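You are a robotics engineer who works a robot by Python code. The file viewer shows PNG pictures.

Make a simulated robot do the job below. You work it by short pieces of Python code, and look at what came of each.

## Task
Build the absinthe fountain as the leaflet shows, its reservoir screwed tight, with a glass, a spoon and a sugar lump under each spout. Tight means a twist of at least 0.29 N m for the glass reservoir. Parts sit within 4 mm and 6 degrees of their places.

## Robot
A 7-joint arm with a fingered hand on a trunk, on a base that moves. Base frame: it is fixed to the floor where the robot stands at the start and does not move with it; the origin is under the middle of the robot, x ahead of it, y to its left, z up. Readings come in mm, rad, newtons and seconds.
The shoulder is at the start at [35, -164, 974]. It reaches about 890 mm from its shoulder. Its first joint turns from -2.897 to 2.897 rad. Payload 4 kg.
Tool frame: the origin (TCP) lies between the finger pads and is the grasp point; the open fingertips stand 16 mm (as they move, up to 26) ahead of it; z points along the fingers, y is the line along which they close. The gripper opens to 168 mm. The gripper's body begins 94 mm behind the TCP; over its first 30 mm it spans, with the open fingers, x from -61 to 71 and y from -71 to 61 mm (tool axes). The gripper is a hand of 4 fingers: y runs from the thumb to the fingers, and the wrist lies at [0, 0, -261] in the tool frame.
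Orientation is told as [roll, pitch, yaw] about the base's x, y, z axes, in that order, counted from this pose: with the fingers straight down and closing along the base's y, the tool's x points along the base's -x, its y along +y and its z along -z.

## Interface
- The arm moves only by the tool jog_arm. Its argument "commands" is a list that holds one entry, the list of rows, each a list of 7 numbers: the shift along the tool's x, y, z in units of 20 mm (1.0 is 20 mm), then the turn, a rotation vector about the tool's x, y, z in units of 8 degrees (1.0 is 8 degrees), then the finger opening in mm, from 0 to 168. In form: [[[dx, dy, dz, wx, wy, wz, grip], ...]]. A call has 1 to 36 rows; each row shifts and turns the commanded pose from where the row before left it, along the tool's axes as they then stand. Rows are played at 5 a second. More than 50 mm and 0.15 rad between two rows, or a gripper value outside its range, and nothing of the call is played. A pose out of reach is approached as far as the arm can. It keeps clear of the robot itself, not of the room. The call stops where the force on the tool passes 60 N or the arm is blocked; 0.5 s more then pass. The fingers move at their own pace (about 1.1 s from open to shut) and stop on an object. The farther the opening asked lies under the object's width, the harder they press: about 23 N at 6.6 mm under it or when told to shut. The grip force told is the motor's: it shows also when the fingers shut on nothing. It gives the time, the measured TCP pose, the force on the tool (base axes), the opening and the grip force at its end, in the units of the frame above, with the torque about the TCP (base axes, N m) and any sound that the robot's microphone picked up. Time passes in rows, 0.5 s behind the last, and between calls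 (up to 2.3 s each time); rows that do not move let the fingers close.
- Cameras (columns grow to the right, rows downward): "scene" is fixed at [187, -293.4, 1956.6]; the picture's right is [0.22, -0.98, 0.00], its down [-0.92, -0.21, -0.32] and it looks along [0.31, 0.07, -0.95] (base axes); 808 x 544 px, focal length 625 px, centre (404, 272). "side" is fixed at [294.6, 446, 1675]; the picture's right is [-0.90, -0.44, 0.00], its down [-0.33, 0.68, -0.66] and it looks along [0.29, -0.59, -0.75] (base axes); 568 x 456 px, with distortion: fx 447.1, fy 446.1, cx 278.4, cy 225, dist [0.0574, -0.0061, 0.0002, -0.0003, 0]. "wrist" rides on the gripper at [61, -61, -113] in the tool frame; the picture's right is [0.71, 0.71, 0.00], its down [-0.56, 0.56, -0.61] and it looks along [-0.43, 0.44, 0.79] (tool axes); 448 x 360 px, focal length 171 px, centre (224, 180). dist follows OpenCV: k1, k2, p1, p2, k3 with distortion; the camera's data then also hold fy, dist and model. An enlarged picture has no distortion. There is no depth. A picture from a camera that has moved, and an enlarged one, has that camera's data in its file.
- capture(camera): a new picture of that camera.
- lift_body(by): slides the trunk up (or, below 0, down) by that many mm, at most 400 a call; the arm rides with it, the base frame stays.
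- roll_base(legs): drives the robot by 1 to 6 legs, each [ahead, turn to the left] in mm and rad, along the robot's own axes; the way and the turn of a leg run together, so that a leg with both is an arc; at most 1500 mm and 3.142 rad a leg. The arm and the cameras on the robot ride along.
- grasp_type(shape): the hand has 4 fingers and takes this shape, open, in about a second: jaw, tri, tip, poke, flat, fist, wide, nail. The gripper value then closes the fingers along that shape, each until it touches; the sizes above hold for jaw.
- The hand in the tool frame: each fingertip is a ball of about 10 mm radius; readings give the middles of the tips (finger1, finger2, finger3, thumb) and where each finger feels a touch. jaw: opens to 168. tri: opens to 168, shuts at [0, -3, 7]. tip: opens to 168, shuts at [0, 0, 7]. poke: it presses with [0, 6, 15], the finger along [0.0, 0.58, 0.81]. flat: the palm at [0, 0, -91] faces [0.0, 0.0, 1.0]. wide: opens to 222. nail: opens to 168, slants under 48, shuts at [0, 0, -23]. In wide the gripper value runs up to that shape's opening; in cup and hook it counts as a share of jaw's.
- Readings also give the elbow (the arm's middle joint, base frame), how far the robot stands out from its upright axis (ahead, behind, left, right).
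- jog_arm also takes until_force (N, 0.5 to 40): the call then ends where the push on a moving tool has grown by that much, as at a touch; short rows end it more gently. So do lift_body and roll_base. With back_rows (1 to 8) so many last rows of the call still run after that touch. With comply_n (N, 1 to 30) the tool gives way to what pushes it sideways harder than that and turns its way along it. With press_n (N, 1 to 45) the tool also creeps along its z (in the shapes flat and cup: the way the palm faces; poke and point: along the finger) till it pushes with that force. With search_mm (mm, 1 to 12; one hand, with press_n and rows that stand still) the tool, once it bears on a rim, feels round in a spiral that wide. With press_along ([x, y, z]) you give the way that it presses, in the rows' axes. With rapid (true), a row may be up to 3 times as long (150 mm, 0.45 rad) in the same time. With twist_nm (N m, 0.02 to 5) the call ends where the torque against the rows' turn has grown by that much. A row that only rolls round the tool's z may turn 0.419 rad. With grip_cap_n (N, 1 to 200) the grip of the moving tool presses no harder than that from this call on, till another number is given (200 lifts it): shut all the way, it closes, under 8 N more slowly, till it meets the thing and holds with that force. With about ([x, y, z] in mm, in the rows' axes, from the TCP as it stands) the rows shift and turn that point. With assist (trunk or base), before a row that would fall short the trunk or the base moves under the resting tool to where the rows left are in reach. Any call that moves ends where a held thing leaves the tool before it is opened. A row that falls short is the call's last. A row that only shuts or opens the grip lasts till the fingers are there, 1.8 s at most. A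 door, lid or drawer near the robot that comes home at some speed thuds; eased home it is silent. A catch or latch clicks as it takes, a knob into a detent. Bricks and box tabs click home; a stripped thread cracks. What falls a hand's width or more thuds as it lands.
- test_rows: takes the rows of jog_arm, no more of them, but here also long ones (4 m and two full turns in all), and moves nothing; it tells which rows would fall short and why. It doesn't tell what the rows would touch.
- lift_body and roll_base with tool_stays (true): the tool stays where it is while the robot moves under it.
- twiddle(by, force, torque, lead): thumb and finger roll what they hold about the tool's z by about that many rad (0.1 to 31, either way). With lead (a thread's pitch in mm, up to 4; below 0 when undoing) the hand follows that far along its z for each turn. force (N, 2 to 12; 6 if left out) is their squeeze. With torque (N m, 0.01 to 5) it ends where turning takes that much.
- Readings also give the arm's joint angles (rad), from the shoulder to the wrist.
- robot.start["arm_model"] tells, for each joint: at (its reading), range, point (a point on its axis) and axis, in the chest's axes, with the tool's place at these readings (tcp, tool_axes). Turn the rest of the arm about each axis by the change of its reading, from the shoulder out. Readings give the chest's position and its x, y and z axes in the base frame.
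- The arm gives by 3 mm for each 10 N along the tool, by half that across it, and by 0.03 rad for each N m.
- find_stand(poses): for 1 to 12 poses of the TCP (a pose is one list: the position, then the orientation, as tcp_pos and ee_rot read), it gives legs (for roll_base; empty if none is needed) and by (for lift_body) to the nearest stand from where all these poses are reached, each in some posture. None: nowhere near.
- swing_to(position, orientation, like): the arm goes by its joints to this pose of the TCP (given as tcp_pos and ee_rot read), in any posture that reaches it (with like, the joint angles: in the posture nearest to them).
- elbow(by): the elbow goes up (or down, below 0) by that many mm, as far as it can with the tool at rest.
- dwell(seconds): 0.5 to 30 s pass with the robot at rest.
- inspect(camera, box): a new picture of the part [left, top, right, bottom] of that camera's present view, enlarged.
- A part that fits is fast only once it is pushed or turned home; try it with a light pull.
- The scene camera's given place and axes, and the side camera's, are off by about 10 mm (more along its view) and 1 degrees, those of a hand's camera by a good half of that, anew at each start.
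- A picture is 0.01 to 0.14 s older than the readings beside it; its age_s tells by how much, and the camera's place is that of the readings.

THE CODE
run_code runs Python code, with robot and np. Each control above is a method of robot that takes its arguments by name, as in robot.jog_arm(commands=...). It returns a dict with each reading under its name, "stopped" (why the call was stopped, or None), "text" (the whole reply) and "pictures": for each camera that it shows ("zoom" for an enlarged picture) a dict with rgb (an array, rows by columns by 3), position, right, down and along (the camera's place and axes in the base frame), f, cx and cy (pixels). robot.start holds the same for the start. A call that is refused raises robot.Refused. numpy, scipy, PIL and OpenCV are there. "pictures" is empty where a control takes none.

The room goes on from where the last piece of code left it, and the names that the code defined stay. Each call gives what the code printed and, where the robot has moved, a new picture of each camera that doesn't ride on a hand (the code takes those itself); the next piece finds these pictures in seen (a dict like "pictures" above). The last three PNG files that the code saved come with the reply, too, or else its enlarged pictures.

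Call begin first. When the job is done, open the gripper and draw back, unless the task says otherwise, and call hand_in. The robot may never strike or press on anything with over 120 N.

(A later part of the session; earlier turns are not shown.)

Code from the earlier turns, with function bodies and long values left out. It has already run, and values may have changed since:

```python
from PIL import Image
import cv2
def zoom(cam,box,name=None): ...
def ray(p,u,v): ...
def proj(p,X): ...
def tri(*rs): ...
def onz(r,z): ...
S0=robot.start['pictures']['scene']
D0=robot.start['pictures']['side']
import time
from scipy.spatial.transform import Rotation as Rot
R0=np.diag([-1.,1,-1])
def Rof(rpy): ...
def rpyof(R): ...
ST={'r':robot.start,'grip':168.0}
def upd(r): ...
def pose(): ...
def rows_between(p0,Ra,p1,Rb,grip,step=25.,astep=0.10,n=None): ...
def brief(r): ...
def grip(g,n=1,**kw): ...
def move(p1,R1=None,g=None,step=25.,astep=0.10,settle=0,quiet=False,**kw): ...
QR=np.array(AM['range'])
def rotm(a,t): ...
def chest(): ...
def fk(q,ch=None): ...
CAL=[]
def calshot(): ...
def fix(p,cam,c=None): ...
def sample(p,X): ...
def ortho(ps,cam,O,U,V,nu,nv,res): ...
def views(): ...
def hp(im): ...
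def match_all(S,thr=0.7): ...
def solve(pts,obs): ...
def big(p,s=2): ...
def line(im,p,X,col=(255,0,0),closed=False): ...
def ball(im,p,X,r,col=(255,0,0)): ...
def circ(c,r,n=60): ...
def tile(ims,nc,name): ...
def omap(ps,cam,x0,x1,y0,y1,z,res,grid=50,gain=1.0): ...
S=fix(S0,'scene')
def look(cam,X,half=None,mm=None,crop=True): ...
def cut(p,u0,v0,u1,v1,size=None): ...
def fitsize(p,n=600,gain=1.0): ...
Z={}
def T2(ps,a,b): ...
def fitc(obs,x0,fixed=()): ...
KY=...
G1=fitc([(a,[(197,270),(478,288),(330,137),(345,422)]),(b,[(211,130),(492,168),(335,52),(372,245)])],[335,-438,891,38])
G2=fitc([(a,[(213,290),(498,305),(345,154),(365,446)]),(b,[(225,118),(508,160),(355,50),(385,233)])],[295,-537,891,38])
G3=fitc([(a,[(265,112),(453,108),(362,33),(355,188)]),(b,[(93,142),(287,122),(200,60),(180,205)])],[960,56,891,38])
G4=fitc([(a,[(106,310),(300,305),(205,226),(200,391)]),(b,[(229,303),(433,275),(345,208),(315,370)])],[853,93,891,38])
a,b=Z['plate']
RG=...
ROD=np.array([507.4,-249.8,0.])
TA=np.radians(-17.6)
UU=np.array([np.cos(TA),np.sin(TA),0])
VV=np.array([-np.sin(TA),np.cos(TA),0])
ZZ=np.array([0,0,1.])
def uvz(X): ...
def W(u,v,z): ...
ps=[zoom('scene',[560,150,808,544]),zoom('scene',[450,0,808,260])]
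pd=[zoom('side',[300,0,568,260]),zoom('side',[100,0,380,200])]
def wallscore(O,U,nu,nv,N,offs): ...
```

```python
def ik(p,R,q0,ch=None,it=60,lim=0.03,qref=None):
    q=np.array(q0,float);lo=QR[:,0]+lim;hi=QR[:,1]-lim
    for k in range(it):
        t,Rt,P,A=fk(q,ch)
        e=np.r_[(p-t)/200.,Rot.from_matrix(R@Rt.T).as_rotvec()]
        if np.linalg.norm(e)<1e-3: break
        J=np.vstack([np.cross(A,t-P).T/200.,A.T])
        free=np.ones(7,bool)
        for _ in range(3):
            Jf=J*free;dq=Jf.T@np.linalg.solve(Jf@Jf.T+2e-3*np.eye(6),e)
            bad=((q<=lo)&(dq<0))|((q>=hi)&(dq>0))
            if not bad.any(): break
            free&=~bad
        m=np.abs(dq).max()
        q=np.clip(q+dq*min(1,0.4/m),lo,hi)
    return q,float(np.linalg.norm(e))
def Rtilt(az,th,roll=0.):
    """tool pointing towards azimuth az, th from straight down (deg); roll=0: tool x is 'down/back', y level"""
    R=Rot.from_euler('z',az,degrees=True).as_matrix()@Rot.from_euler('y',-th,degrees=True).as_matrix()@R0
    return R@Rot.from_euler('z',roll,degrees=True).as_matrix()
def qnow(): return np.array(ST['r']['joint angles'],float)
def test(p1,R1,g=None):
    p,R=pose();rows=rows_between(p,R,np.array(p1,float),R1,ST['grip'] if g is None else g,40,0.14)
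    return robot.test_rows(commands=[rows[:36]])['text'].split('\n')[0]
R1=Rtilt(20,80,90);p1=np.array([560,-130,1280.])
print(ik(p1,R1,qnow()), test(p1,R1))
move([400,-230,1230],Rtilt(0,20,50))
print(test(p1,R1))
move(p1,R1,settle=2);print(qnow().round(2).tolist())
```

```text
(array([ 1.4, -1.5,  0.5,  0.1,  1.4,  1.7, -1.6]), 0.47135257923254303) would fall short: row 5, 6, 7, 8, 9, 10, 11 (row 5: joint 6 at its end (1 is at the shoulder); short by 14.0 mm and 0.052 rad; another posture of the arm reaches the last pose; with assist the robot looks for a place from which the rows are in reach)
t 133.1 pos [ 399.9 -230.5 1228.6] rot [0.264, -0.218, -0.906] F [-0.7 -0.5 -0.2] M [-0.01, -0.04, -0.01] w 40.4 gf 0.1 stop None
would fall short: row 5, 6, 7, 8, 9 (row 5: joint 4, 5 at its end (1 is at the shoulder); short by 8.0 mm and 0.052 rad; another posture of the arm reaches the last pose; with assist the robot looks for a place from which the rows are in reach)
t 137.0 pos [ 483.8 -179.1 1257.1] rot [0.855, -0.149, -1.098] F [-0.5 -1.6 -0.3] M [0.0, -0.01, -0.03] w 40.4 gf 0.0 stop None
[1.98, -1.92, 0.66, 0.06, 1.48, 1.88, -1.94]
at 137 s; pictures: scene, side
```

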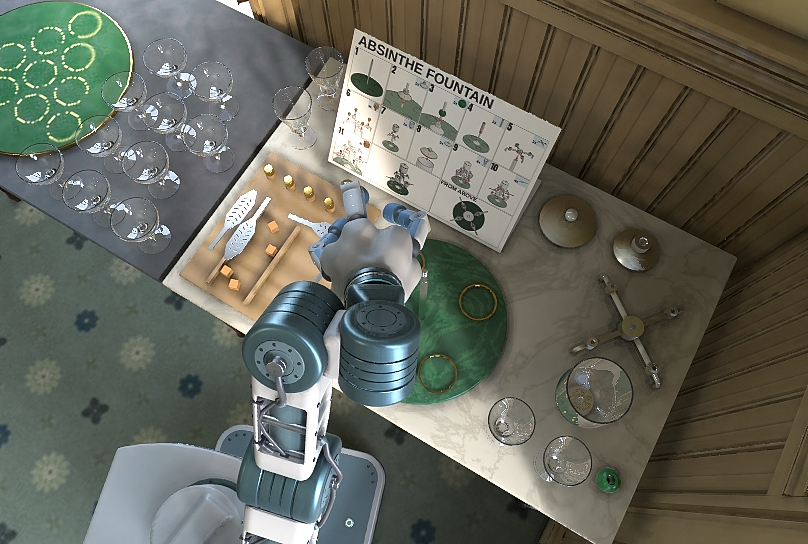

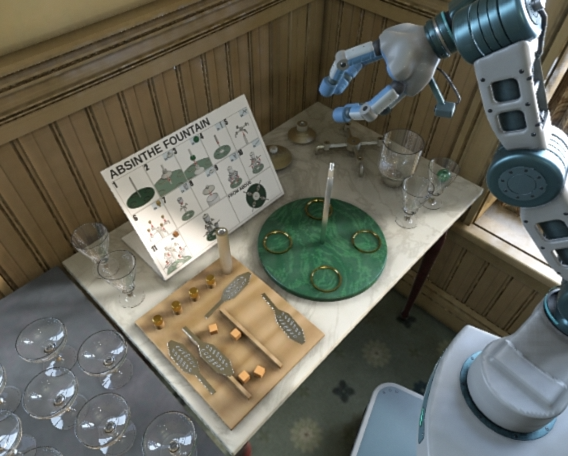

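```python
HP=[]
for g in (168,60):
    grip(g,3)
    p,R=pose();HP.append((p,R,np.array(ST['r']['fingertips']),[fitsize(look(c,p-70*R[:,2],mm=135),850) for c in('scene','side')]))
def axes_overlay(pic,p,R):
    im=pic['rgb'].copy()
    line(im,pic,np.array([p+R[:,2]*20,p-R[:,2]*261]),(255,255,0))
    for z,r_ in((-91,45),(-145,45)):
        line(im,pic,p+circ([0,0,z],r_)@R.T,(255,0,0))
    return im
tile([axes_overlay(c,h[0],h[1]) for h in HP for c in h[3]],2,'a.png')
for h in HP: print(h[2].tolist())
print(np.round(HP[0][1].T@HP[0][3][1]['along'],2).tolist(),np.round(HP[0][1].T@HP[0][3][0]['along'],2).tolist())
```

```text
[[92.9, 0.8, 5.8], [0.2, 93.6, 6.5], [-93.1, 0.7, 7.4], [0.2, -94.3, 5.7]]
[[39.6, -0.1, 7.7], [0.1, 38.6, 7.1], [-38.8, -0.1, 7.0], [0.5, -39.7, 6.4]]
[-0.53, -0.65, 0.55] [0.07, -0.5, 0.86]
at 141 s; pictures: scene, side, a.png
```

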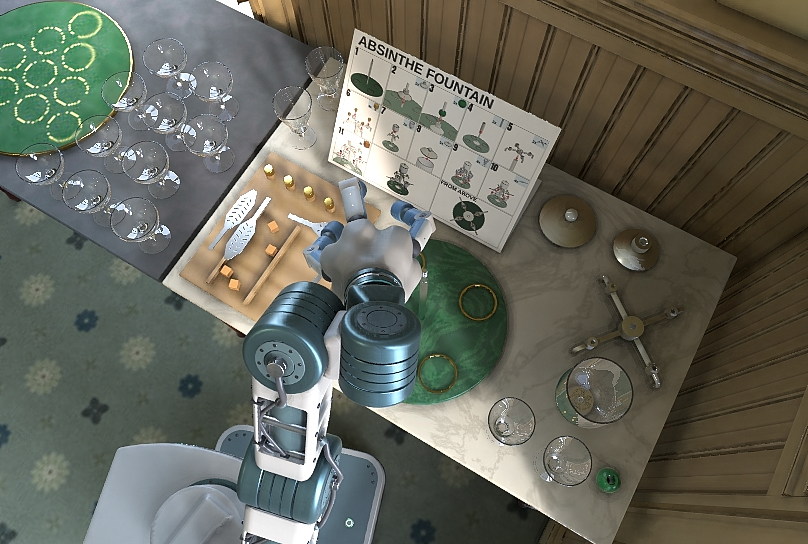

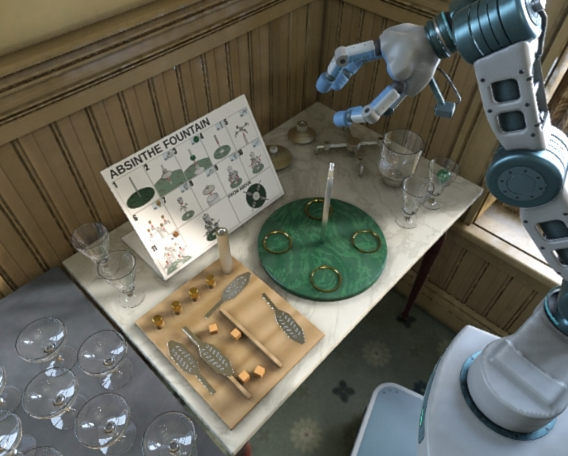

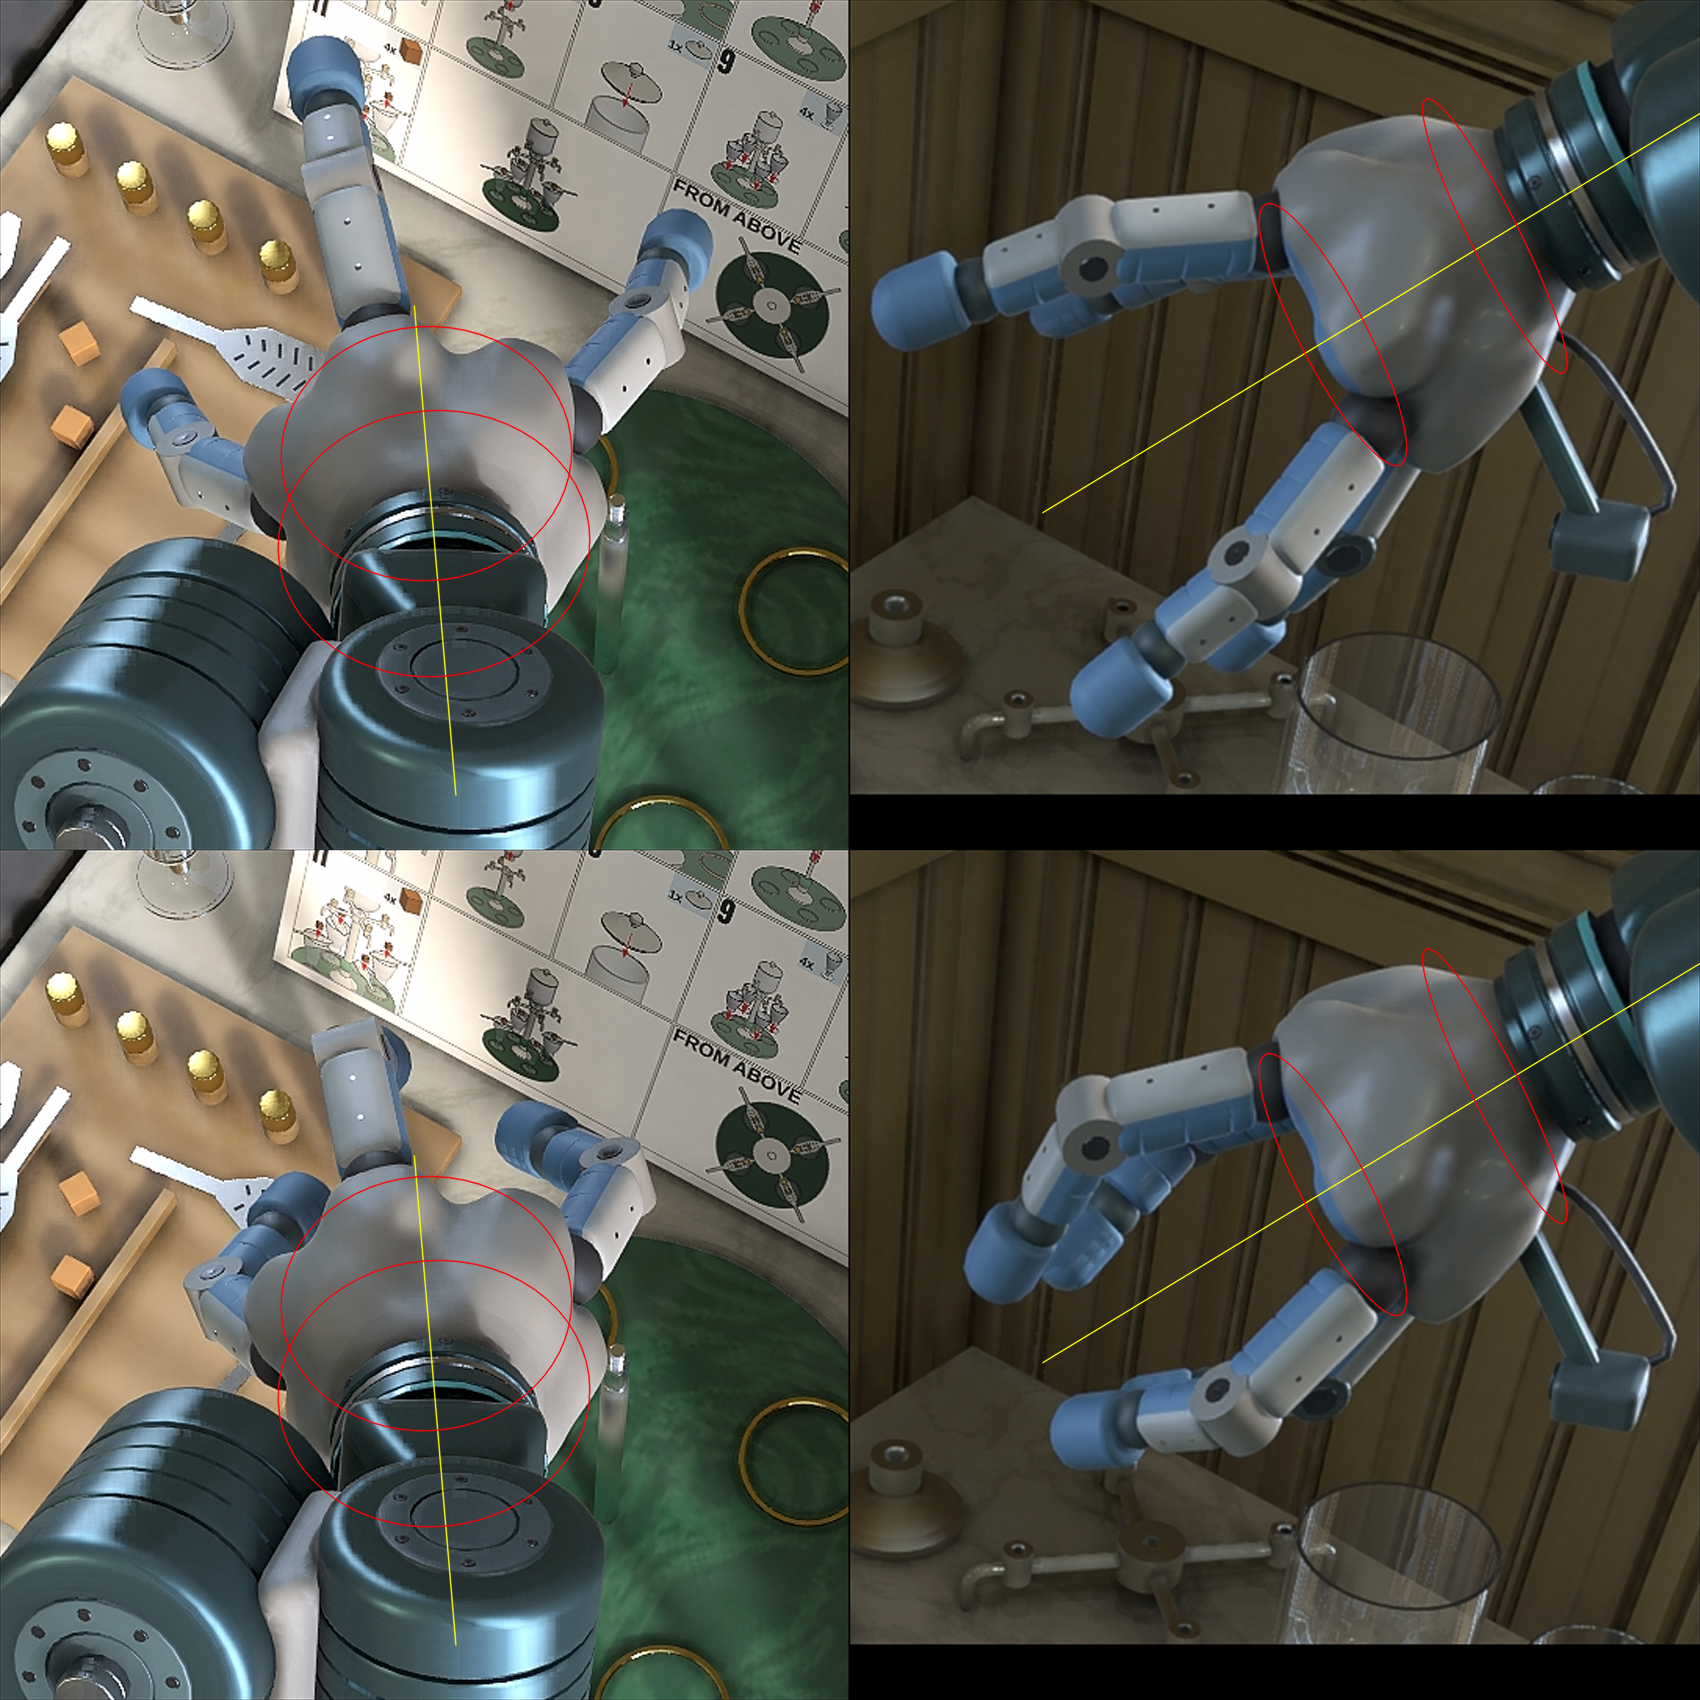

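```python
def hit_tool(h,cam,uv,axis,val):
    o,d=ray(h[3][cam],*uv);o=h[1].T@(o-h[0]);d=h[1].T@d
    return o+d*(val-o[axis])/d[axis]
for h,a,b,c,d,e,f in((HP[0],(243,268),(387,553),(68,303),(272,685),(420,235),(530,425)),(HP[1],(245,297),(367,541),(157,400),(245,580),(420,235),(530,425))):
    print('f2 knuckle',hit_tool(h,1,a,0,11.5),'f1 knuckle',hit_tool(h,1,b,1,11.5),'tips',hit_tool(h,1,c,0,0),hit_tool(h,1,d,1,0),'base',hit_tool(h,1,e,0,0),hit_tool(h,1,f,1,0))
h=HP[0];o,d=ray(h[3][1],752,540);o=h[1].T@(o-h[0]);d=h[1].T@d;print('cam body',o+d*(-(o[0]+o[1])/(d[0]+d[1])))
o,d=ray(h[3][1],815,470);o=h[1].T@(o-h[0]);d=h[1].T@d;print('cable',o+d*(-(o[0]+o[1])/(d[0]+d[1])))
t,R,P,A=fk(qnow());print(P)
im=big(fix(seen['side'],'side'),2);im2=big(fix(seen['scene'],'scene'),2)
out=[]
for pic in(im2,im):
    I=pic['rgb'].copy()
    for i in range(7): ball(I,pic,P[i],50)
    out.append(I)
tile(out,2,'a.png')
```

```text
f2 knuckle [ 11.5  78.4 -51.9] f1 knuckle [ 77.5  11.5 -52. ] tips [ 0.  95.3 -0.1] [91.9 -0.  -1.9] base [  0.   45.3 -94.1] [ 46.8   0.  -98.5]
f2 knuckle [ 11.5  69.4 -46.6] f1 knuckle [ 68.5  11.5 -46.2] tips [ 0.  46.9  1.1] [43.   0.   3.1] base [  0.   45.3 -94.1] [ 46.8   0.  -98.5]
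cam body [  67.1  -67.1 -134.4]
cable [  60.   -60.  -158.6]
[[  59.8    0.9  892.8]
 [  -5.6 -151.7  972.8]
 [  -5.6 -151.7 1052.6]
 [ 182.9 -163.6 1238.1]
 [ 294.6 -170.7 1421.1]
 [ 294.4 -245.4 1426.2]
 [ 344.7 -227.4 1380.9]]
at 141 s; pictures: none, as the robot has not moved
```

```python
S=fix(S0,'scene');D=fix(D0,'side')
print('trunk corner',tri(ray(S,118,447),ray(D,422,447)),tri(ray(S,293,487),ray(D,467,326)))
for z in(800,850,900): print(z,[onz(ray(S,*q),z) for q in[(118,447),(200,447),(293,487)]])
print('base',[onz(ray(S,*q),200) for q in[(225,432),(380,465)]],tri(ray(S,228,429),ray(D,355,470)))
L1,L2,FB=54.,61.,np.array([45.,-95.])
def knuckle(r,z):
    d=np.array([r,z])-FB;n=np.linalg.norm(d);n2=min(n,L1+L2-0.01);a=(L1**2-L2**2+n2**2)/(2*n2);hh=np.sqrt(max(L1**2-a*a,0))
    e=d/n;return FB+a*e+hh*np.array([e[1],-e[0]])
FD=np.array([[1,0,0],[0,1,0],[-1,0,0],[0,-1,0.]])
def hand_sph(g,shape='jaw',tips=None):
    C=[];Rr=[];N=[]
    for i in range(4):
        if tips is not None: r,z=tips[i]
        elif shape in('tip','nail') and i in(0,2): r,z=124,-12
        elif shape=='nail' and g<48: r,z=g/2+9.5,-23
        else: r,z=g/2+9.5,7
        k=knuckle(r,z);t=np.array([r,z])
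        for pt,rad,nm in [(FB,12.5,'prox')]+[(FB+(k-FB)*s,11.5,'prox') for s in(.2,.4,.6,.8)]+[(k,13.5,'knuckle')]+[(k+(t-k)*s,10.5,'dist') for s in(.2,.35,.5,.65)]+[(k+(t-k)*.82,12,'tip'),(t,10.5,'tip')]:
            C.append(FD[i]*pt[0]+ZZ*pt[1]);Rr.append(rad);N.append(nm+str(i))
    for z,rr in((-101,37),(-113,37),(-128,35),(-140,30)):
        for a in np.arange(0,360,22.5): C.append([rr*np.cos(np.radians(a)),rr*np.sin(np.radians(a)),z]);Rr.append(10);N.append('palm')
    for i in range(4):
        for z in(-108,-122): C.append(FD[i]*42+ZZ*z);Rr.append(15);N.append('palm')
    for c in([0,0,-111],[15,15,-111],[-15,15,-111],[15,-15,-111],[-15,-15,-111]): C.append(c);Rr.append(20);N.append('palm')
    for z in(-150,-170,-190,-210): C.append([0,0,z]);Rr.append(38);N.append('flange')
    for c,rad in(([66,-66,-128],23),([45,-45,-130],12),([60,-60,-156],10),([45,-45,-158],10)): C.append(c);Rr.append(rad);N.append('cam')
    return np.array(C,float),np.array(Rr,float),N
def arm_sph(q,ch=None):
    t,R,P,A=fk(q,ch);C=[];Rr=[];N=[]
    def add(c,r,n): C.append(c);Rr.append(r);N.append(n)
    for s in(-22,0,22): add(P[5]+A[5]*s,52,'j6');add(P[4]+A[4]*s,52,'j5');add(P[3]+A[3]*s,60,'elbow');add(P[2]+A[2]*s,66,'shoulder')
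    for s in(.25,.5,.75): add(P[3]+(P[4]-P[3])*s,52,'fore');add(P[2]+(P[3]-P[2])*s,55,'upper')
    add(P[1],66,'j2')
    b=P[1].copy();b[2]=P[0][2]+35;a=P[0]+ZZ*35
    for s in(.3,.65,1): add(a+(b-a)*s,68,'link1')
    return np.array(C),np.array(Rr,float),N
def sd_poly(P2,poly):
    a=np.array(poly,float);b=np.roll(a,-1,0);e=b-a;w=P2[:,None,:]-a[None]
    t=np.clip((w*e).sum(2)/((e*e).sum(1)+1e-9),0,1);d=np.linalg.norm(w-t[...,None]*e,axis=2)
    d[:,(a[:,0]<=0)&(b[:,0]<=0)]=1e9;d=d.min(1)
    c=((a[None,:,1]>P2[:,None,1])!=(b[None,:,1]>P2[:,None,1]))&(P2[:,None,0]<a[None,:,0]+(P2[:,None,1]-a[None,:,1])*e[None,:,0]/(e[None,:,1]+1e-12))
    return np.where(c.sum(1)%2==1,-d,d)
PROF={'foot':[(0,0),(45.6,0),(45.6,7.7),(17.7,30),(16.8,31),(16.8,50),(0,50)],
 'lid':[(0,0),(51,0),(51,8),(58,8),(58,10),(8,27),(6,33),(12,34),(12,47),(0,47)],
 'ball':[(0,0),(11.5,0),(19,7),(21.5,17),(19,27),(11.5,34),(0,34)],
 'tube':[(0,0),(13.4,0),(13.4,149),(0,149)],
 'res':[(0,0),(27,0),(29,26),(46,38),(55.4,62),(55.4,149),(0,149)],
 'glass':[(0,0),(31.7,0),(31.7,2),(8,7),(8,28),(14,35),(20,44),(20,58),(27,72),(34,92),(39.8,130),(0,130)],
 'key':[(0,0),(10.3,0),(10.3,15.5),(0,15.5)],'sock':[(0,0),(10.4,0),(10.4,16),(0,16)],
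 'plate':[(0,0),(167,0),(167,16),(0,16)],'rod':[(0,0),(6,0),(6,233),(5.6,234),(5.6,255),(4,256),(4,274),(0,274)]}
def Rev(kind,pos):
    pos=np.array(pos,float)
    f=lambda X: sd_poly(np.c_[np.hypot(X[:,0]-pos[0],X[:,1]-pos[1]),X[:,2]-pos[2]],PROF[kind])
    f.kind=kind;f.pos=pos;return f
def Box(c,Rb,h):
    c=np.array(c,float);h=np.array(h,float)
    def f(X):
        q=np.abs((X-c)@Rb)-h;return np.linalg.norm(np.maximum(q,0),axis=1)+np.minimum(q.max(1),0)
    return f
def Caps(segs):
    a=np.array([s[0] for s in segs],float);b=np.array([s[1] for s in segs],float);r=np.array([s[2] for s in segs],float)
    def f(X):
        e=b-a;w=X[:,None]-a[None];t=np.clip((w*e).sum(2)/((e*e).sum(1)+1e-9),0,1)
        return (np.linalg.norm(w-t[...,None]*e,axis=2)-r).min(1)
    return f
def dirv(a): return np.array([np.cos(np.radians(a)),np.sin(np.radians(a)),0.])
def Rz(a): return Rot.from_euler('z',a,degrees=True).as_matrix()
def Cross(c,ang):
    """c: middle of the hub's underside"""
    c=np.array(c,float);segs=[]
    for k in range(4):
        d=dirv(ang+90*k)
        segs+=[(c+11*ZZ,c+11*ZZ+d*106,5),(c+11*ZZ+d*106,c+3*ZZ+d*114.6,4.5),(c+3*ZZ+d*114.6,c-16*ZZ+d*114.6,4.5),(c+d*84.3+6*ZZ,c+d*84.3+16*ZZ,9.5)]
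    cp=Caps(segs)
    return lambda X: np.minimum(cp(X),sd_poly(np.c_[np.hypot(X[:,0]-c[0],X[:,1]-c[1]),X[:,2]-c[2]],[(0,0),(21,0),(21,22),(0,22)]))
RT=np.array([UU,VV,ZZ]).T;ZT=764.;ZP=780.;ZTR=774.
lb=np.array([(676.4+805)/2,(-376.3+21.1)/2,765]);lt=np.array([(948.1+818.4)/2,(-24.4-419.9)/2,1030]);e=(lt-lb)/np.linalg.norm(lt-lb);e-=VV*(e@VV);e/=np.linalg.norm(e)
SC={'table':Box(W(122,0,ZT-50),RT,[318,490,50]),'table2':Box(W(122,1000,ZT-50),RT,[330,505,50]),
 'coupes':Box(W(100,900,ZT+70),RT,[290,370,70]),
 'wallB':Box(W(458+500,0,1000),RT,[500,3000,2000]),'wallR':Box(W(0,-520-500,1000),RT,[3000,500,2000]),
 'leaflet':Box((lb+lt)/2,np.array([e,VV,np.cross(e,VV)]).T,[154,212,3]),'leafbase':Box((lb+lt)/2*[1,1,0]+ZZ*800+UU*35,RT,[70,205,36]),
 'tray':Box(W(-5.5,327.5,ZT+5),RT,[164,139,5]),'plate':Rev('plate',ROD+ZT*ZZ),'rod':Rev('rod',ROD+ZP*ZZ),
 'foot':Rev('foot',[744.8,-644.3,ZT]),'lid':Rev('lid',[775,-499.8,ZT]),'ball':Rev('ball',[287,-639.7,ZT]),'tube':Rev('tube',[684,-67.6,ZTR]),
 'res':Rev('res',[415.8,-570.3,ZT]),'cross':Cross([570.6,-644.7,ZT+20],33.4)}
for i,G in enumerate((G1,G2,G3,G4)): SC['g%d'%(i+1)]=Rev('glass',[*G[0][:2],ZT])
for i,k in enumerate(KY): SC['key%d'%i]=Rev('key',[*k[0][:2],790]);SC['sock%d'%i]=Rev('sock',[*k[0][:2],ZTR])
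HELD={'sph':None}
def clear(p,R,g,q=None,ch=None,shape='jaw',skip=(),tips=None,held=None):
    C,Rr,N=hand_sph(g,shape,tips)
    if held is not None: C=np.vstack([C,held[0]]);Rr=np.r_[Rr,held[1]];N=N+['held']*len(held[1])
    C=p+C@R.T
    if q is not None:
        C2,R2,N2=arm_sph(q,ch);C=np.vstack([C,C2]);Rr=np.r_[Rr,R2];N=N+N2
    out={}
    for k,f in SC.items():
        if k in skip: continue
        d=f(C)-Rr;i=int(d.argmin());out[k]=(round(float(d[i]),1),N[i])
    return out
def worst(o,n=4): return sorted([(v[0],k,v[1]) for k,v in o.items()])[:n]
print(worst(clear(*pose(),60,qnow())))
```

```text
trunk corner (array([164.6, 170.1, 928.8]), [12.928655338666049, 12.928655338666022]) (array([ 150.1, -108.4,  878.1]), [3.86463780551874, 3.8646378055187953])
800 [array([146.4, 230.7, 800. ]), array([179.2,  86.5, 800. ]), array([151. , -95.6, 800. ])]
850 [array([148.5, 208.1, 850. ]), array([179.9,  70. , 850. ]), array([ 152.9, -104.3,  850. ])]
900 [array([150.6, 185.4, 900. ]), array([180.6,  53.6, 900. ]), array([ 154.8, -112.9,  900. ])]
base [array([223.7, 229.8, 200. ]), array([ 234. , -205.7,  200. ])] (array([233.9, 133.5, 504.7]), [7.279325045447986, 7.2793250454480045])
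[(171.0, 'rod', 'tip3'), (283.8, 'table', 'link1'), (305.7, 'plate', 'link1'), (326.8, 'tray', 'link1')]
at 141 s; pictures: none, as the robot has not moved
```

```python
def stand(u,v,hd,zc): return (W(u,v,zc),Rz(hd))
rng=np.random.default_rng(0)
def margin(q): return float(np.minimum(q-QR[:,0],QR[:,1]-q)[:6].min())
def iks(p,R,ch=None,n=10,side=None):
    """several postures for one pose, best first"""
    cp,cR=ch if ch is not None else chest();out=[]
    for k in range(n):
        q1=rng.uniform(-2,2) if side is None else side*rng.uniform(0.0,2)
        w=cR.T@(p-261*R[:,2]-cp);j2=np.array([60+166*np.cos(q1),-166*np.sin(q1)])
        az=np.arctan2(w[1]-j2[1],w[0]-j2[0])
        q0=np.array([q1,(-az-q1+np.pi)%(2*np.pi)-np.pi,0.3,1.4,0,1.2,rng.uniform(-2,2)])
        q,e=ik(p,R,np.clip(q0,QR[:,0]+.05,QR[:,1]-.05),ch)
        if e<3e-3: out.append(q)
    out.sort(key=lambda q:abs(q[4])-2*min(margin(q),0.4))
    return out
def tcp_for(c,R,zt=7.): return np.array(c,float)-zt*R[:,2]
t=time.time()
for u,v in[(-440,-60),(-440,-150),(-440,0)]:
  for zc in(1000,1100):
    ch=stand(u,v,-17.6,zc);print('stand',u,v,zc,ch[0])
    def azto(X): d=np.array(X)-ch[0];return np.degrees(np.arctan2(d[1],d[0]))
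    for nm,X,th in[('foot',[744.8,-644.3,809],30),('rodtop',[507.4,-249.8,1110],30),('rodlow',[507.4,-249.8,825],30),('lid',[775,-500,805],0),('lidput',[507.4,-249.8,1260],0),('ball',[287,-640,790],0),('cross',[570,-645,795],0),('tube',[684,-67,910],0),('key0',[741,127,797],0)]:
        R=Rtilt(azto(X),th,135);qs=iks(tcp_for(X,R),R,ch,6)
        print('  ',nm,len(qs),qs[0].round(2).tolist() if qs else None)
print(time.time()-t)
```

```text
stand -440 -60 1000 [  69.9 -173.9 1000. ]
   foot 6 [0.42, -0.12, 0.76, 1.38, 0.0, 0.47, 0.79]
   rodtop 5 [-1.4, 2.19, -0.08, 1.47, -1.24, 1.13, 1.13]
   rodlow 6 [1.35, -2.2, 0.19, 2.26, 0.35, 0.27, 1.34]
   lid 0 None
   lidput 0 None
   ball 6 [-0.37, 1.64, 0.7, 1.43, -0.0, 1.02, 0.34]
   cross 6 [0.02, 0.62, 0.82, 1.19, -0.0, 1.13, 0.59]
   tube 6 [-0.33, -0.27, 0.36, 1.53, -0.0, 1.25, 0.91]
   key0 6 [-0.5, -0.38, 1.07, 0.72, 0.0, 1.35, 0.93]
stand -440 -60 1100 [  69.9 -173.9 1100. ]
   foot 6 [0.25, 0.11, 0.98, 1.37, -0.03, 0.27, 0.74]
   rodtop 6 [-1.26, 2.0, -0.32, 2.09, -0.67, 0.9, 0.54]
   rodlow 6 [-1.36, 1.98, 0.44, 2.47, -0.36, -0.16, 0.04]
   lid 6 [0.08, 0.07, 1.42, 0.39, -0.0, 1.34, 0.76]
   lidput 0 None
   ball 6 [1.61, -0.99, 0.65, 1.96, 0.0, 0.53, 0.99]
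   cross 6 [1.11, -0.81, 1.09, 1.07, -0.0, 0.99, 0.94]
   tube 6 [0.51, -1.33, 0.88, 1.03, -0.0, 1.23, 1.12]
   key0 6 [-0.39, -0.52, 1.3, 0.64, -0.0, 1.2, 0.96]
stand -440 -150 1000 [  42.6 -259.7 1000. ]
   foot 6 [-0.12, 0.47, 0.71, 1.46, -0.08, 0.44, 0.69]
   rodtop 6 [-1.5, 2.01, -0.12, 1.52, -1.12, 1.14, 1.1]
   rodlow 6 [-1.84, 2.09, 0.21, 2.22, -0.28, 0.25, 0.35]
   lid 6 [-0.06, 0.09, 1.19, 0.48, 0.0, 1.47, 0.76]
   lidput 0 None
   ball 6 [-0.22, 1.42, 0.34, 2.02, -0.0, 0.78, 0.28]
   cross 6 [-0.23, 0.79, 0.73, 1.36, -0.0, 1.06, 0.55]
   tube 6 [-0.11, -0.73, 0.71, 0.98, -0.0, 1.45, 1.02]
   key0 0 None
stand -440 -150 1100 [  42.6 -259.7 1100. ]
   foot 6 [0.64, -0.59, 0.96, 1.4, 0.07, 0.26, 0.89]
   rodtop 5 [-1.49, 1.89, -0.26, 2.04, -0.55, 0.88, 0.57]
   rodlow 6 [-1.84, 2.08, 0.53, 2.24, -0.28, -0.08, 0.25]
   lid 6 [0.02, -0.01, 1.31, 0.6, -0.0, 1.23, 0.79]
   lidput 0 None
   ball 6 [-0.56, 1.75, 0.75, 1.75, -0.0, 0.63, 0.28]
   cross 6 [-0.28, 0.84, 0.95, 1.34, -0.0, 0.85, 0.54]
   tube 6 [0.15, -1.03, 0.95, 0.91, -0.0, 1.29, 1.07]
   key0 0 None
stand -440 0 1000 [  88.  -116.8 1000. ]
   foot 6 [0.59, -0.25, 0.86, 1.21, 0.02, 0.55, 0.8]
   rodtop 6 [0.14, 0.0, -0.82, 2.01, -0.49, 1.41, 1.14]
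   rodlow 5 [-1.5, 2.2, 0.17, 2.28, -0.34, 0.26, 0.24]
   lid 0 None
   lidput 0 None
   ball 6 [0.29, 0.96, 0.54, 1.71, -0.0, 0.9, 0.43]
   cross 6 [0.4, 0.23, 0.87, 1.1, -0.0, 1.17, 0.68]
   tube 6 [0.4, -1.11, 0.52, 1.28, 0.0, 1.34, 1.11]
   key0 6 [-1.32, 0.78, 0.98, 0.89, 0.0, 1.27, 0.66]
stand -440 0 1100 [  88.  -116.8 1100. ]
   foot 6 [0.64, -0.31, 1.07, 1.18, 0.03, 0.37, 0.82]
   rodtop 6 [-1.07, 2.01, -0.34, 2.11, -0.73, 0.91, 0.52]
   rodlow 5 [-1.5, 2.2, 0.51, 2.3, -0.33, -0.08, 0.13]
   lid 0 None
   lidput 0 None
   ball 6 [-0.13, 1.44, 0.97, 1.31, -0.0, 0.86, 0.38]
   cross 6 [0.56, 0.02, 1.04, 1.15, 0.0, 0.94, 0.74]
   tube 6 [0.62, -1.36, 0.77, 1.23, -0.0, 1.14, 1.13]
   key0 6 [-0.23, -0.65, 1.1, 1.04, -0.0, 1.01, 1.0]
4.7742226123809814
at 141 s; pictures: none, as the robot has not moved
```

```python
from scipy.spatial.transform import Slerp
ST['shape']='jaw';ST['held']=None
def shape(s):
    r=upd(robot.grasp_type(shape=s));ST['shape']=s;ST['grip']=168;return r
def simpath(wps,q=None,p=None,R=None,ch=None,skip=(),g=None,held='now',shp=None,step=15.):
    """wps: [(p,R)] ; returns end posture, worst ik error, least clearances"""
    if q is None: q=qnow();p,R=pose()
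    if g is None: g=ST['r']['grip_width']
    if isinstance(held,str): held=ST['held']
    mn={};emax=0
    for p1,R1 in wps:
        p1=np.array(p1,float);rv=Rot.from_matrix(R.T@R1).as_rotvec()
        n=int(max(1,np.ceil(np.linalg.norm(p1-p)/step),np.ceil(np.linalg.norm(rv)/0.08)))
        for i in range(1,n+1):
            pp=p+(p1-p)*i/n;RR=R@Rot.from_rotvec(rv*i/n).as_matrix()
            q,e=ik(pp,RR,q,ch,it=25,lim=0.0);emax=max(emax,e)
            for k,v in clear(pp,RR,g,q,ch,shp or ST['shape'],skip,held=held).items():
                if k not in mn or v[0]<mn[k][0]: mn[k]=v
        p,R=p1,R1
    return q,emax,mn
class Halt(Exception): pass
def go(p1,R1=None,g=None,minc=8,skip=(),step=25.,astep=0.10,settle=0,quiet=False,**kw):
    p,R=pose();p1=np.array(p1,float)
    if R1 is None: R1=R
    gs=[ST['r']['grip_width']]+([g] if g is not None and ST['held'] is None else [])
    for gg in gs:
        q,e,mn=simpath([(p1,R1)],skip=skip,g=gg);w=worst(mn,3)
        if w[0][0]<minc: raise Halt('clearance %s'%w)
    tx=test(p1,R1,g)
    if not tx.startswith('every row') and 'assist' not in kw: raise Halt(tx)
    r=move(p1,R1,g,step,astep,settle,True,**kw)
    if not quiet or r['stopped']:
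        brief(r);print('    q',qnow().round(2).tolist(),'clear',w)
    return r
def swing(p1,R1,like):
    r=upd(robot.swing_to(position=[float(x) for x in p1],orientation=[float(x) for x in rpyof(R1)],like=[float(x) for x in like]));brief(r);print('    q',qnow().round(2).tolist());return r
for az in(-45,-30,-10):
    R=Rtilt(az,30,45);p=tcp_for(ROD+1200*ZZ,R)
    print(az,[q.round(2).tolist() for q in iks(p,R,None,12)[:3]])
    print('   cam dir',R@np.array([.707,-.707,0]))
```

```text
-45 [[-0.11, 0.8, -0.16, 1.45, 0.21, 1.33, -0.9], [-1.01, 1.81, 0.58, 0.43, 0.23, 1.6, -1.02], [-0.44, 1.34, 0.03, 1.25, -0.26, 1.34, -0.64]]
   cam dir [-0.6  0.6 -0.5]
-30 [[0.47, 0.11, -0.32, 1.59, -0.13, 1.35, -0.71], [0.51, -0.06, -0.32, 1.59, 0.18, 1.35, -0.89], [0.52, -0.11, -0.32, 1.59, 0.25, 1.35, -0.93]]
   cam dir [-0.7  0.4 -0.5]
-10 [[1.67, -1.47, 0.16, 1.08, -0.05, 1.38, -0.75], [1.75, -1.56, 0.23, 0.99, -0.05, 1.4, -0.75], [1.63, -1.42, 0.13, 1.12, -0.08, 1.37, -0.73]]
   cam dir [-0.9  0.2 -0.5]
at 141 s; pictures: none, as the robot has not moved
```

```python
R=Rtilt(-30,30,45)
grip(38,2)
swing(tcp_for(ROD+1200*ZZ,R),R,[0.47,0.11,-0.32,1.59,-0.13,1.35,-0.71])
go(tcp_for(ROD+1075*ZZ,R),R)
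r=go(tcp_for(ROD+975*ZZ,R),R,skip=('rod',),step=10,until_force=2)
r=go(tcp_for(ROD+900*ZZ,R),R,skip=('rod',),step=3,until_force=2)
print(r['text'])
p,R_=pose()
tile([fitsize(look(c,ROD+980*ZZ,mm=120),700)['rgb'] for c in('scene','side')],2,'a.png')
```

```text
t 146.5 pos [ 504.8 -248.4 1205.2] rot [0.386, -0.364, -1.38] F [-0.3  1.5  0.3] M [0.0, 0.02, 0.02] w 37.8 gf 0.1 stop None
    q [0.46, 0.12, -0.33, 1.6, -0.1, 1.34, -0.74]
t 148.0 pos [ 504.  -247.3 1081.4] rot [0.386, -0.364, -1.38] F [ 0.6  0.2 -0.5] M [0.0, 0.01, -0.01] w 37.8 gf 0.1 stop None
    q [0.41, 0.18, -0.43, 2.12, -0.05, 0.92, -0.8] clear [(14.6, 'rod', 'tip3'), (149.0, 'table', 'link1'), (165.5, 'plate', 'link1')]
t 152.4 pos [ 505.  -246.5  981.3] rot [0.393, -0.355, -1.383] F [-0.5 -0.1 -0.1] M [0.01, 0.01, -0.01] w 37.8 gf 0.1 stop None
    q [0.41, 0.19, -0.35, 2.42, -0.05, 0.55, -0.82] clear [(149.0, 'table', 'link1'), (166.3, 'plate', 'link1'), (181.7, 'tray', 'link1')]
t 158.2 pos [ 504.  -248.7  906.2] rot [0.388, -0.36, -1.382] F [-0.7  0.5  0.5] M [-0.02, 0.03, -0.04] w 37.8 gf 0.0 stop None
    q [0.39, 0.23, -0.16, 2.56, -0.05, 0.22, -0.86] clear [(99.5, 'plate', 'tip0'), (115.5, 'table', 'tip0'), (155.2, 'g1', 'knuckle3')]
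time_s: 158.2
tcp_pos: [504.0, -248.7, 906.2]
ee_rot: [0.388, -0.36, -1.382]
force: [-0.7, 0.5, 0.5]
moment: [-0.02, 0.03, -0.04]
grip_width: 37.8
grip_force: 0.0
shape: jaw
fingertips: [[26.7, 0.2, 6.1], [0.1, 27.7, 7.9], [-28.7, 0.2, 6.1], [0.0, -28.0, 6.9]]
joint angles: [0.389, 0.229, -0.161, 2.562, -0.051, 0.216, -0.855]
elbow: [207.2, -60.1, 1318.7]
joints allow a turn about the tool's z of: [4.014, -2.094]
trunk travel left (down, up): [-538.0, 52.0]
robot x, y, heading: [5.6, -0.3, 0.002]
stands out: [557.0, 255.0, 267.0, 313.0]
chest position: [0.8, 0.1, 1054.7]
chest axes: [[1.0, 0.0, 0.0], [0.0, 1.0, 0.0002], [0.0, -0.0002, 1.0]]
at 158 s; pictures: scene, side, a.png
```

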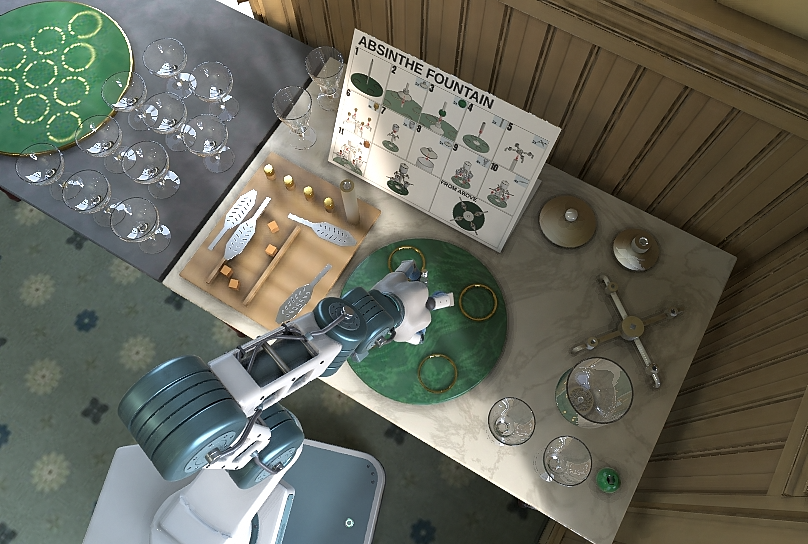

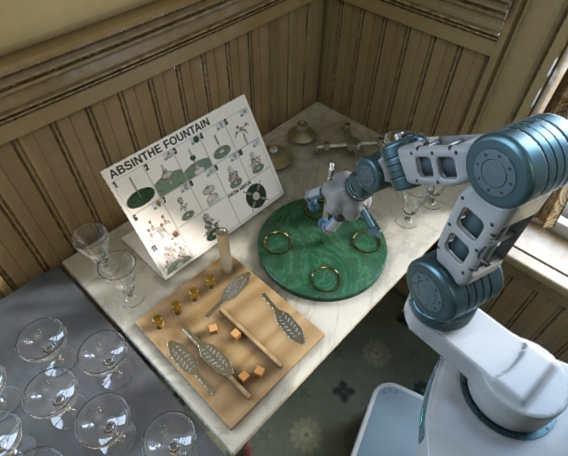

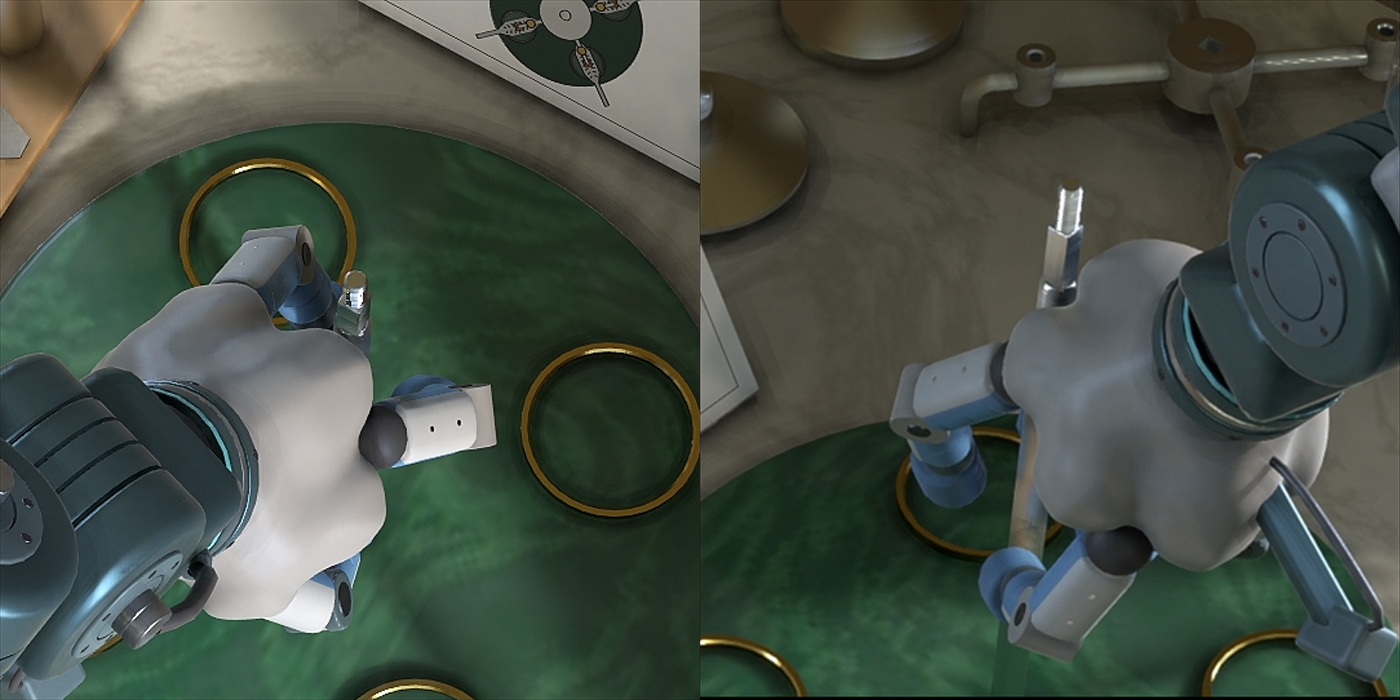

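```python
def mean_force(s=0.8):
    r=upd(robot.dwell(seconds=s));return np.array(r['force'],float),np.array(r['moment'],float)
def body(by,**kw):
    r=upd(robot.lift_body(by=float(by),**kw));brief(r);return r
p0,R=pose();print(mean_force())
r=go(p0+dirv(-30)*12,R,skip=('rod',),step=0.7,until_force=2)
print((pose()[0]-p0)@dirv(-30),mean_force(),ST['r']['text'][-300:])
go(p0,R,skip=('rod',),step=4)
body(-70)
r=body(-35,until_force=2);print(r['text'])
print(mean_force(),pose()[0]+np.array(ST['r']['fingertips'])@pose()[1].T)
```

```text
(array([ 0.1, -0.1, -0.4]), array([-0.,  0.,  0.]))
t 162.9 pos [ 511.5 -253.6  906. ] rot [0.393, -0.363, -1.381] F [-1.6  0.7  1.4] M [-0.04, -0.14, -0.01] w 37.8 gf 0.0 stop stopped in row 17: the force on the tool changed by as much as was asked; the commanded pose now lies on the row's line, as far along as the tool got
    q [0.39, 0.22, -0.13, 2.53, -0.05, 0.21, -0.85] clear [(99.6, 'plate', 'tip3'), (115.6, 'table', 'tip3'), (154.4, 'g1', 'knuckle3')]
8.945190528383293 (array([-1. , -0.2,  0.8]), array([-0.1, -0.1, -0. ])) , 2.531, -0.049, 0.211, -0.852]
elbow: [212.1, -65.3, 1320.3]
trunk travel left (down, up): [-539.0, 51.0]
robot x, y, heading: [5.6, -0.3, 0.002]
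stands out: [564.0, 255.0, 267.0, 317.0]
chest position: [0.7, 0.4, 1054.7]
chest axes: [[1.0, 0.0, 0.0001], [0.0, 1.0, -0.0001], [-0.0001, 0.0001, 1.0]]
t 164.7 pos [ 504.1 -247.8  905.9] rot [0.385, -0.362, -1.379] F [-0.2  0.3  0.6] M [0.0, 0.0, -0.02] w 37.8 gf 0.0 stop None
    q [0.38, 0.23, -0.16, 2.56, -0.04, 0.22, -0.85] clear [(99.6, 'plate', 'tip3'), (115.6, 'table', 'tip3'), (154.5, 'g1', 'knuckle3')]
t 166.1 pos [ 503.4 -248.   836.9] rot [0.385, -0.362, -1.379] F [-0.5 -0.5  0.4] M [0.02, 0.0, -0.02] w 37.8 gf 0.1 stop None
t 169.0 pos [ 503.5 -248.6  802.9] rot [0.385, -0.362, -1.377] F [0.9 0.2 0.7] M [-0.02, -0.01, 0.0] w 38.2 gf 0.0 stop the force on the tool changed by as much as was asked; the commanded pose is now the measured one
time_s: 169.0
tcp_pos: [503.5, -248.6, 802.9]
ee_rot: [0.385, -0.362, -1.377]
force: [0.9, 0.2, 0.7]
moment: [-0.02, -0.01, 0.0]
grip_width: 38.2
grip_force: 0.0
shape: jaw
fingertips: [[26.7, 0.2, 6.1], [0.1, 27.7, 7.9], [-28.7, 0.2, 6.1], [0.0, -28.0, 6.9]]
touch: [-, -, -, [6.4, -29.0, 19.1]]
joint angles: [0.382, 0.232, -0.159, 2.555, -0.044, 0.225, -0.857]
elbow: [209.0, -61.9, 1216.8]
trunk travel left (down, up): [-436.0, 154.0]
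robot x, y, heading: [5.6, -0.3, 0.002]
stands out: [558.0, 255.0, 267.0, 313.0]
chest position: [-0.1, 0.2, 951.3]
chest axes: [[1.0, 0.0, 0.0], [0.0, 1.0, 0.0], [0.0, 0.0, 1.0]]
stopped: the force on the tool changed by as much as was asked; the commanded pose is now the measured one
(array([0.8, 0.4, 2.1]), array([ 0.,  0., -0.])) [[ 501.5 -225.7  788.2]
 [ 531.4 -242.1  805.7]
 [ 511.4 -276.5  807.8]
 [ 480.3 -259.2  787.6]]
at 170 s; pictures: scene, side
```

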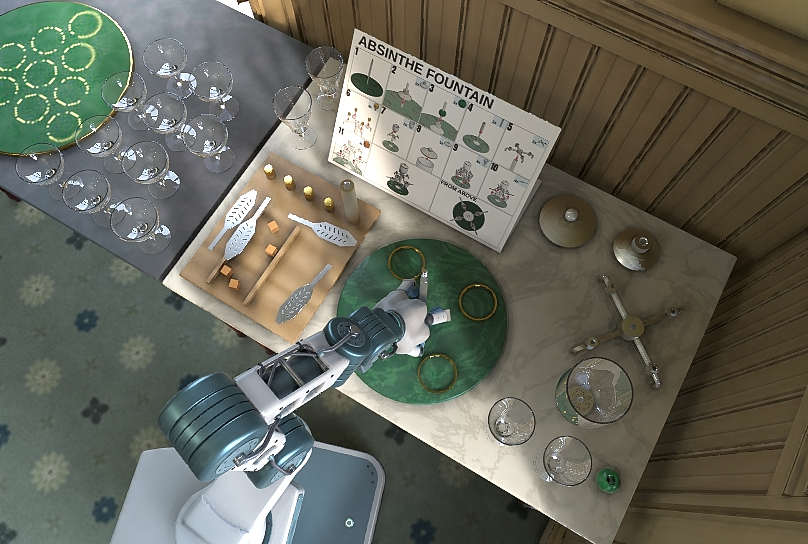

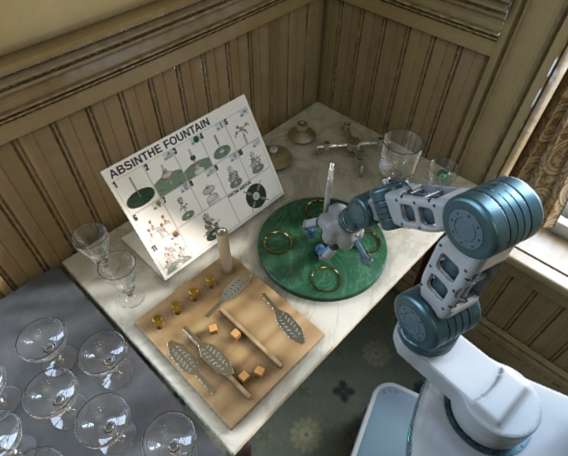

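```python
body(140)
p,R=pose()
go(tcp_for(ROD+1110*ZZ,R),R,skip=('rod',),step=15)
grip(168,2)
def wshot():
    r=ST['r'];d={'p':pose()[0],'R':pose()[1],'tips':np.array(r['fingertips'])}
    d['w0']=robot.capture(camera='wrist')['pictures']['wrist']
    d['w']=[zoom('wrist',b) for b in ([0,0,186,150],[131,0,317,150],[262,0,448,150],[140,110,308,245])]
    CAL.append(d)
for X,az,th,ro in[([540,-230,1130],-25,45,45),([600,-200,1140],-15,55,-60),([600,-200,1140],-15,55,-135),([560,-100,1130],0,45,-135)]:
    R=Rtilt(az,th,ro)
    try:
        go(X,R,settle=2);wshot()
    except Halt as e: print('halt',e)
tile([d['w0']['rgb'] for d in CAL[11:]],4,'a.png')
pts_,obs_=match_all(8,0.65);x=solve(pts_,obs_)
pts_,obs_=match_all(4,0.65);x=solve(pts_,obs_)
```

```text
t 172.1 pos [ 502.6 -248.4  943. ] rot [0.385, -0.362, -1.379] F [ 0.4 -0.6  0.1] M [0.0, -0.04, 0.02] w 38.6 gf 0.0 stop None
t 175.0 pos [ 506.2 -247.3 1116.6] rot [0.385, -0.362, -1.379] F [-0.4  0.1 -0.2] M [0.04, 0.02, 0.02] w 38.6 gf 0.0 stop None
    q [0.38, 0.23, -0.41, 2.11, -0.07, 0.92, -0.81] clear [(150.7, 'plate', 'tip0'), (166.7, 'table', 'tip0'), (169.8, 'g1', 'knuckle3')]
t 177.6 pos [ 540.2 -230.9 1130.1] rot [0.614, -0.524, -1.394] F [-0.4  0.3 -0.4] M [0.02, 0.02, 0.01] w 167.6 gf 0.1 stop None
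    q [0.37, 0.21, -0.54, 2.3, -0.12, 0.6, -0.82] clear [(32.9, 'rod', 'tip3'), (177.2, 'table', 'link1'), (191.0, 'plate', 'link1')]
t 182.2 pos [ 600.1 -198.  1140. ] rot [-0.893, -0.422, 0.996] F [ 0.6  0.3 -1.5] M [-0.03, -0.02, -0.02] w 167.6 gf 0.0 stop None
    q [0.47, -0.06, -0.47, 2.34, -0.13, 0.31, -2.67] clear [(12.0, 'rod', 'tip0'), (177.1, 'table', 'link1'), (179.8, 'tube', 'tip1')]
halt would fall short: row 5, 6, 7, 8, 9, 10 (row 5: joint 7 at its end (1 is at the shoulder); short by 0.0 mm and 0.122 rad; another posture of the arm reaches the last pose; with assist the robot looks for a place from which the rows are in reach)
halt would fall short: row 5, 6, 7, 8, 9, 10, 11 (row 5: joint 7 at its end (1 is at the shoulder); short by 7.0 mm and 0.105 rad; another posture of the arm reaches the last pose; with assist the robot looks for a place from which the rows are in reach)
n 1420 median 0.28 [(1, 175, 0.17), (2, 88, 0.31), (3, 155, 0.35), (4, 117, 0.34), (5, 73, 0.23), (6, 111, 0.21), (7, 112, 0.32), (8, 76, 0.34), (9, 84, 0.3), (10, 44, 0.24), (11, 74, 0.4), (12, 128, 0.3), (13, 87, 0.23), (14, 96, 0.28)]
scene [ 3.8 -8.7 -1.1] [0.21, -0.45, 0.11]
side [ 2.3 -4.2 -9.9] [-0.38, 0.1, -0.27]
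wrist [-5.1  8.2 -8.7] [0.13, 0.33, -0.25]
z plate,table [778.7 762.6] sd [0.72, 0.8362, 1.2173, 0.0007, 0.0007, 0.0011, 1.0745, 0.7262, 1.1843, 0.0005, 0.001, 0.001, 0.3174, 0.4876, 0.6388, 0.0007, 0.0009, 0.001, 0.9313, 0.9585]
n 1400 median 0.27 [(1, 167, 0.18), (2, 87, 0.29), (3, 155, 0.34), (4, 117, 0.33), (5, 71, 0.26), (6, 109, 0.21), (7, 112, 0.29), (8, 69, 0.33), (9, 85, 0.32), (10, 44, 0.27), (11, 73, 0.36), (12, 128, 0.29), (13, 88, 0.21), (14, 95, 0.25)]
scene [ 3.8 -8.7 -0.9] [0.21, -0.45, 0.1]
side [ 2.5 -4.  -9.7] [-0.38, 0.09, -0.28]
wrist [-5.   8.1 -8.6] [0.13, 0.34, -0.26]
z plate,table [778.6 762.4] sd [0.7167, 0.8341, 1.2171, 0.0007, 0.0007, 0.0011, 1.0755, 0.727, 1.1837, 0.0005, 0.001, 0.001, 0.3173, 0.487, 0.6376, 0.0007, 0.0009, 0.001, 0.9309, 0.9582]
at 182 s; pictures: scene, side, a.png
```

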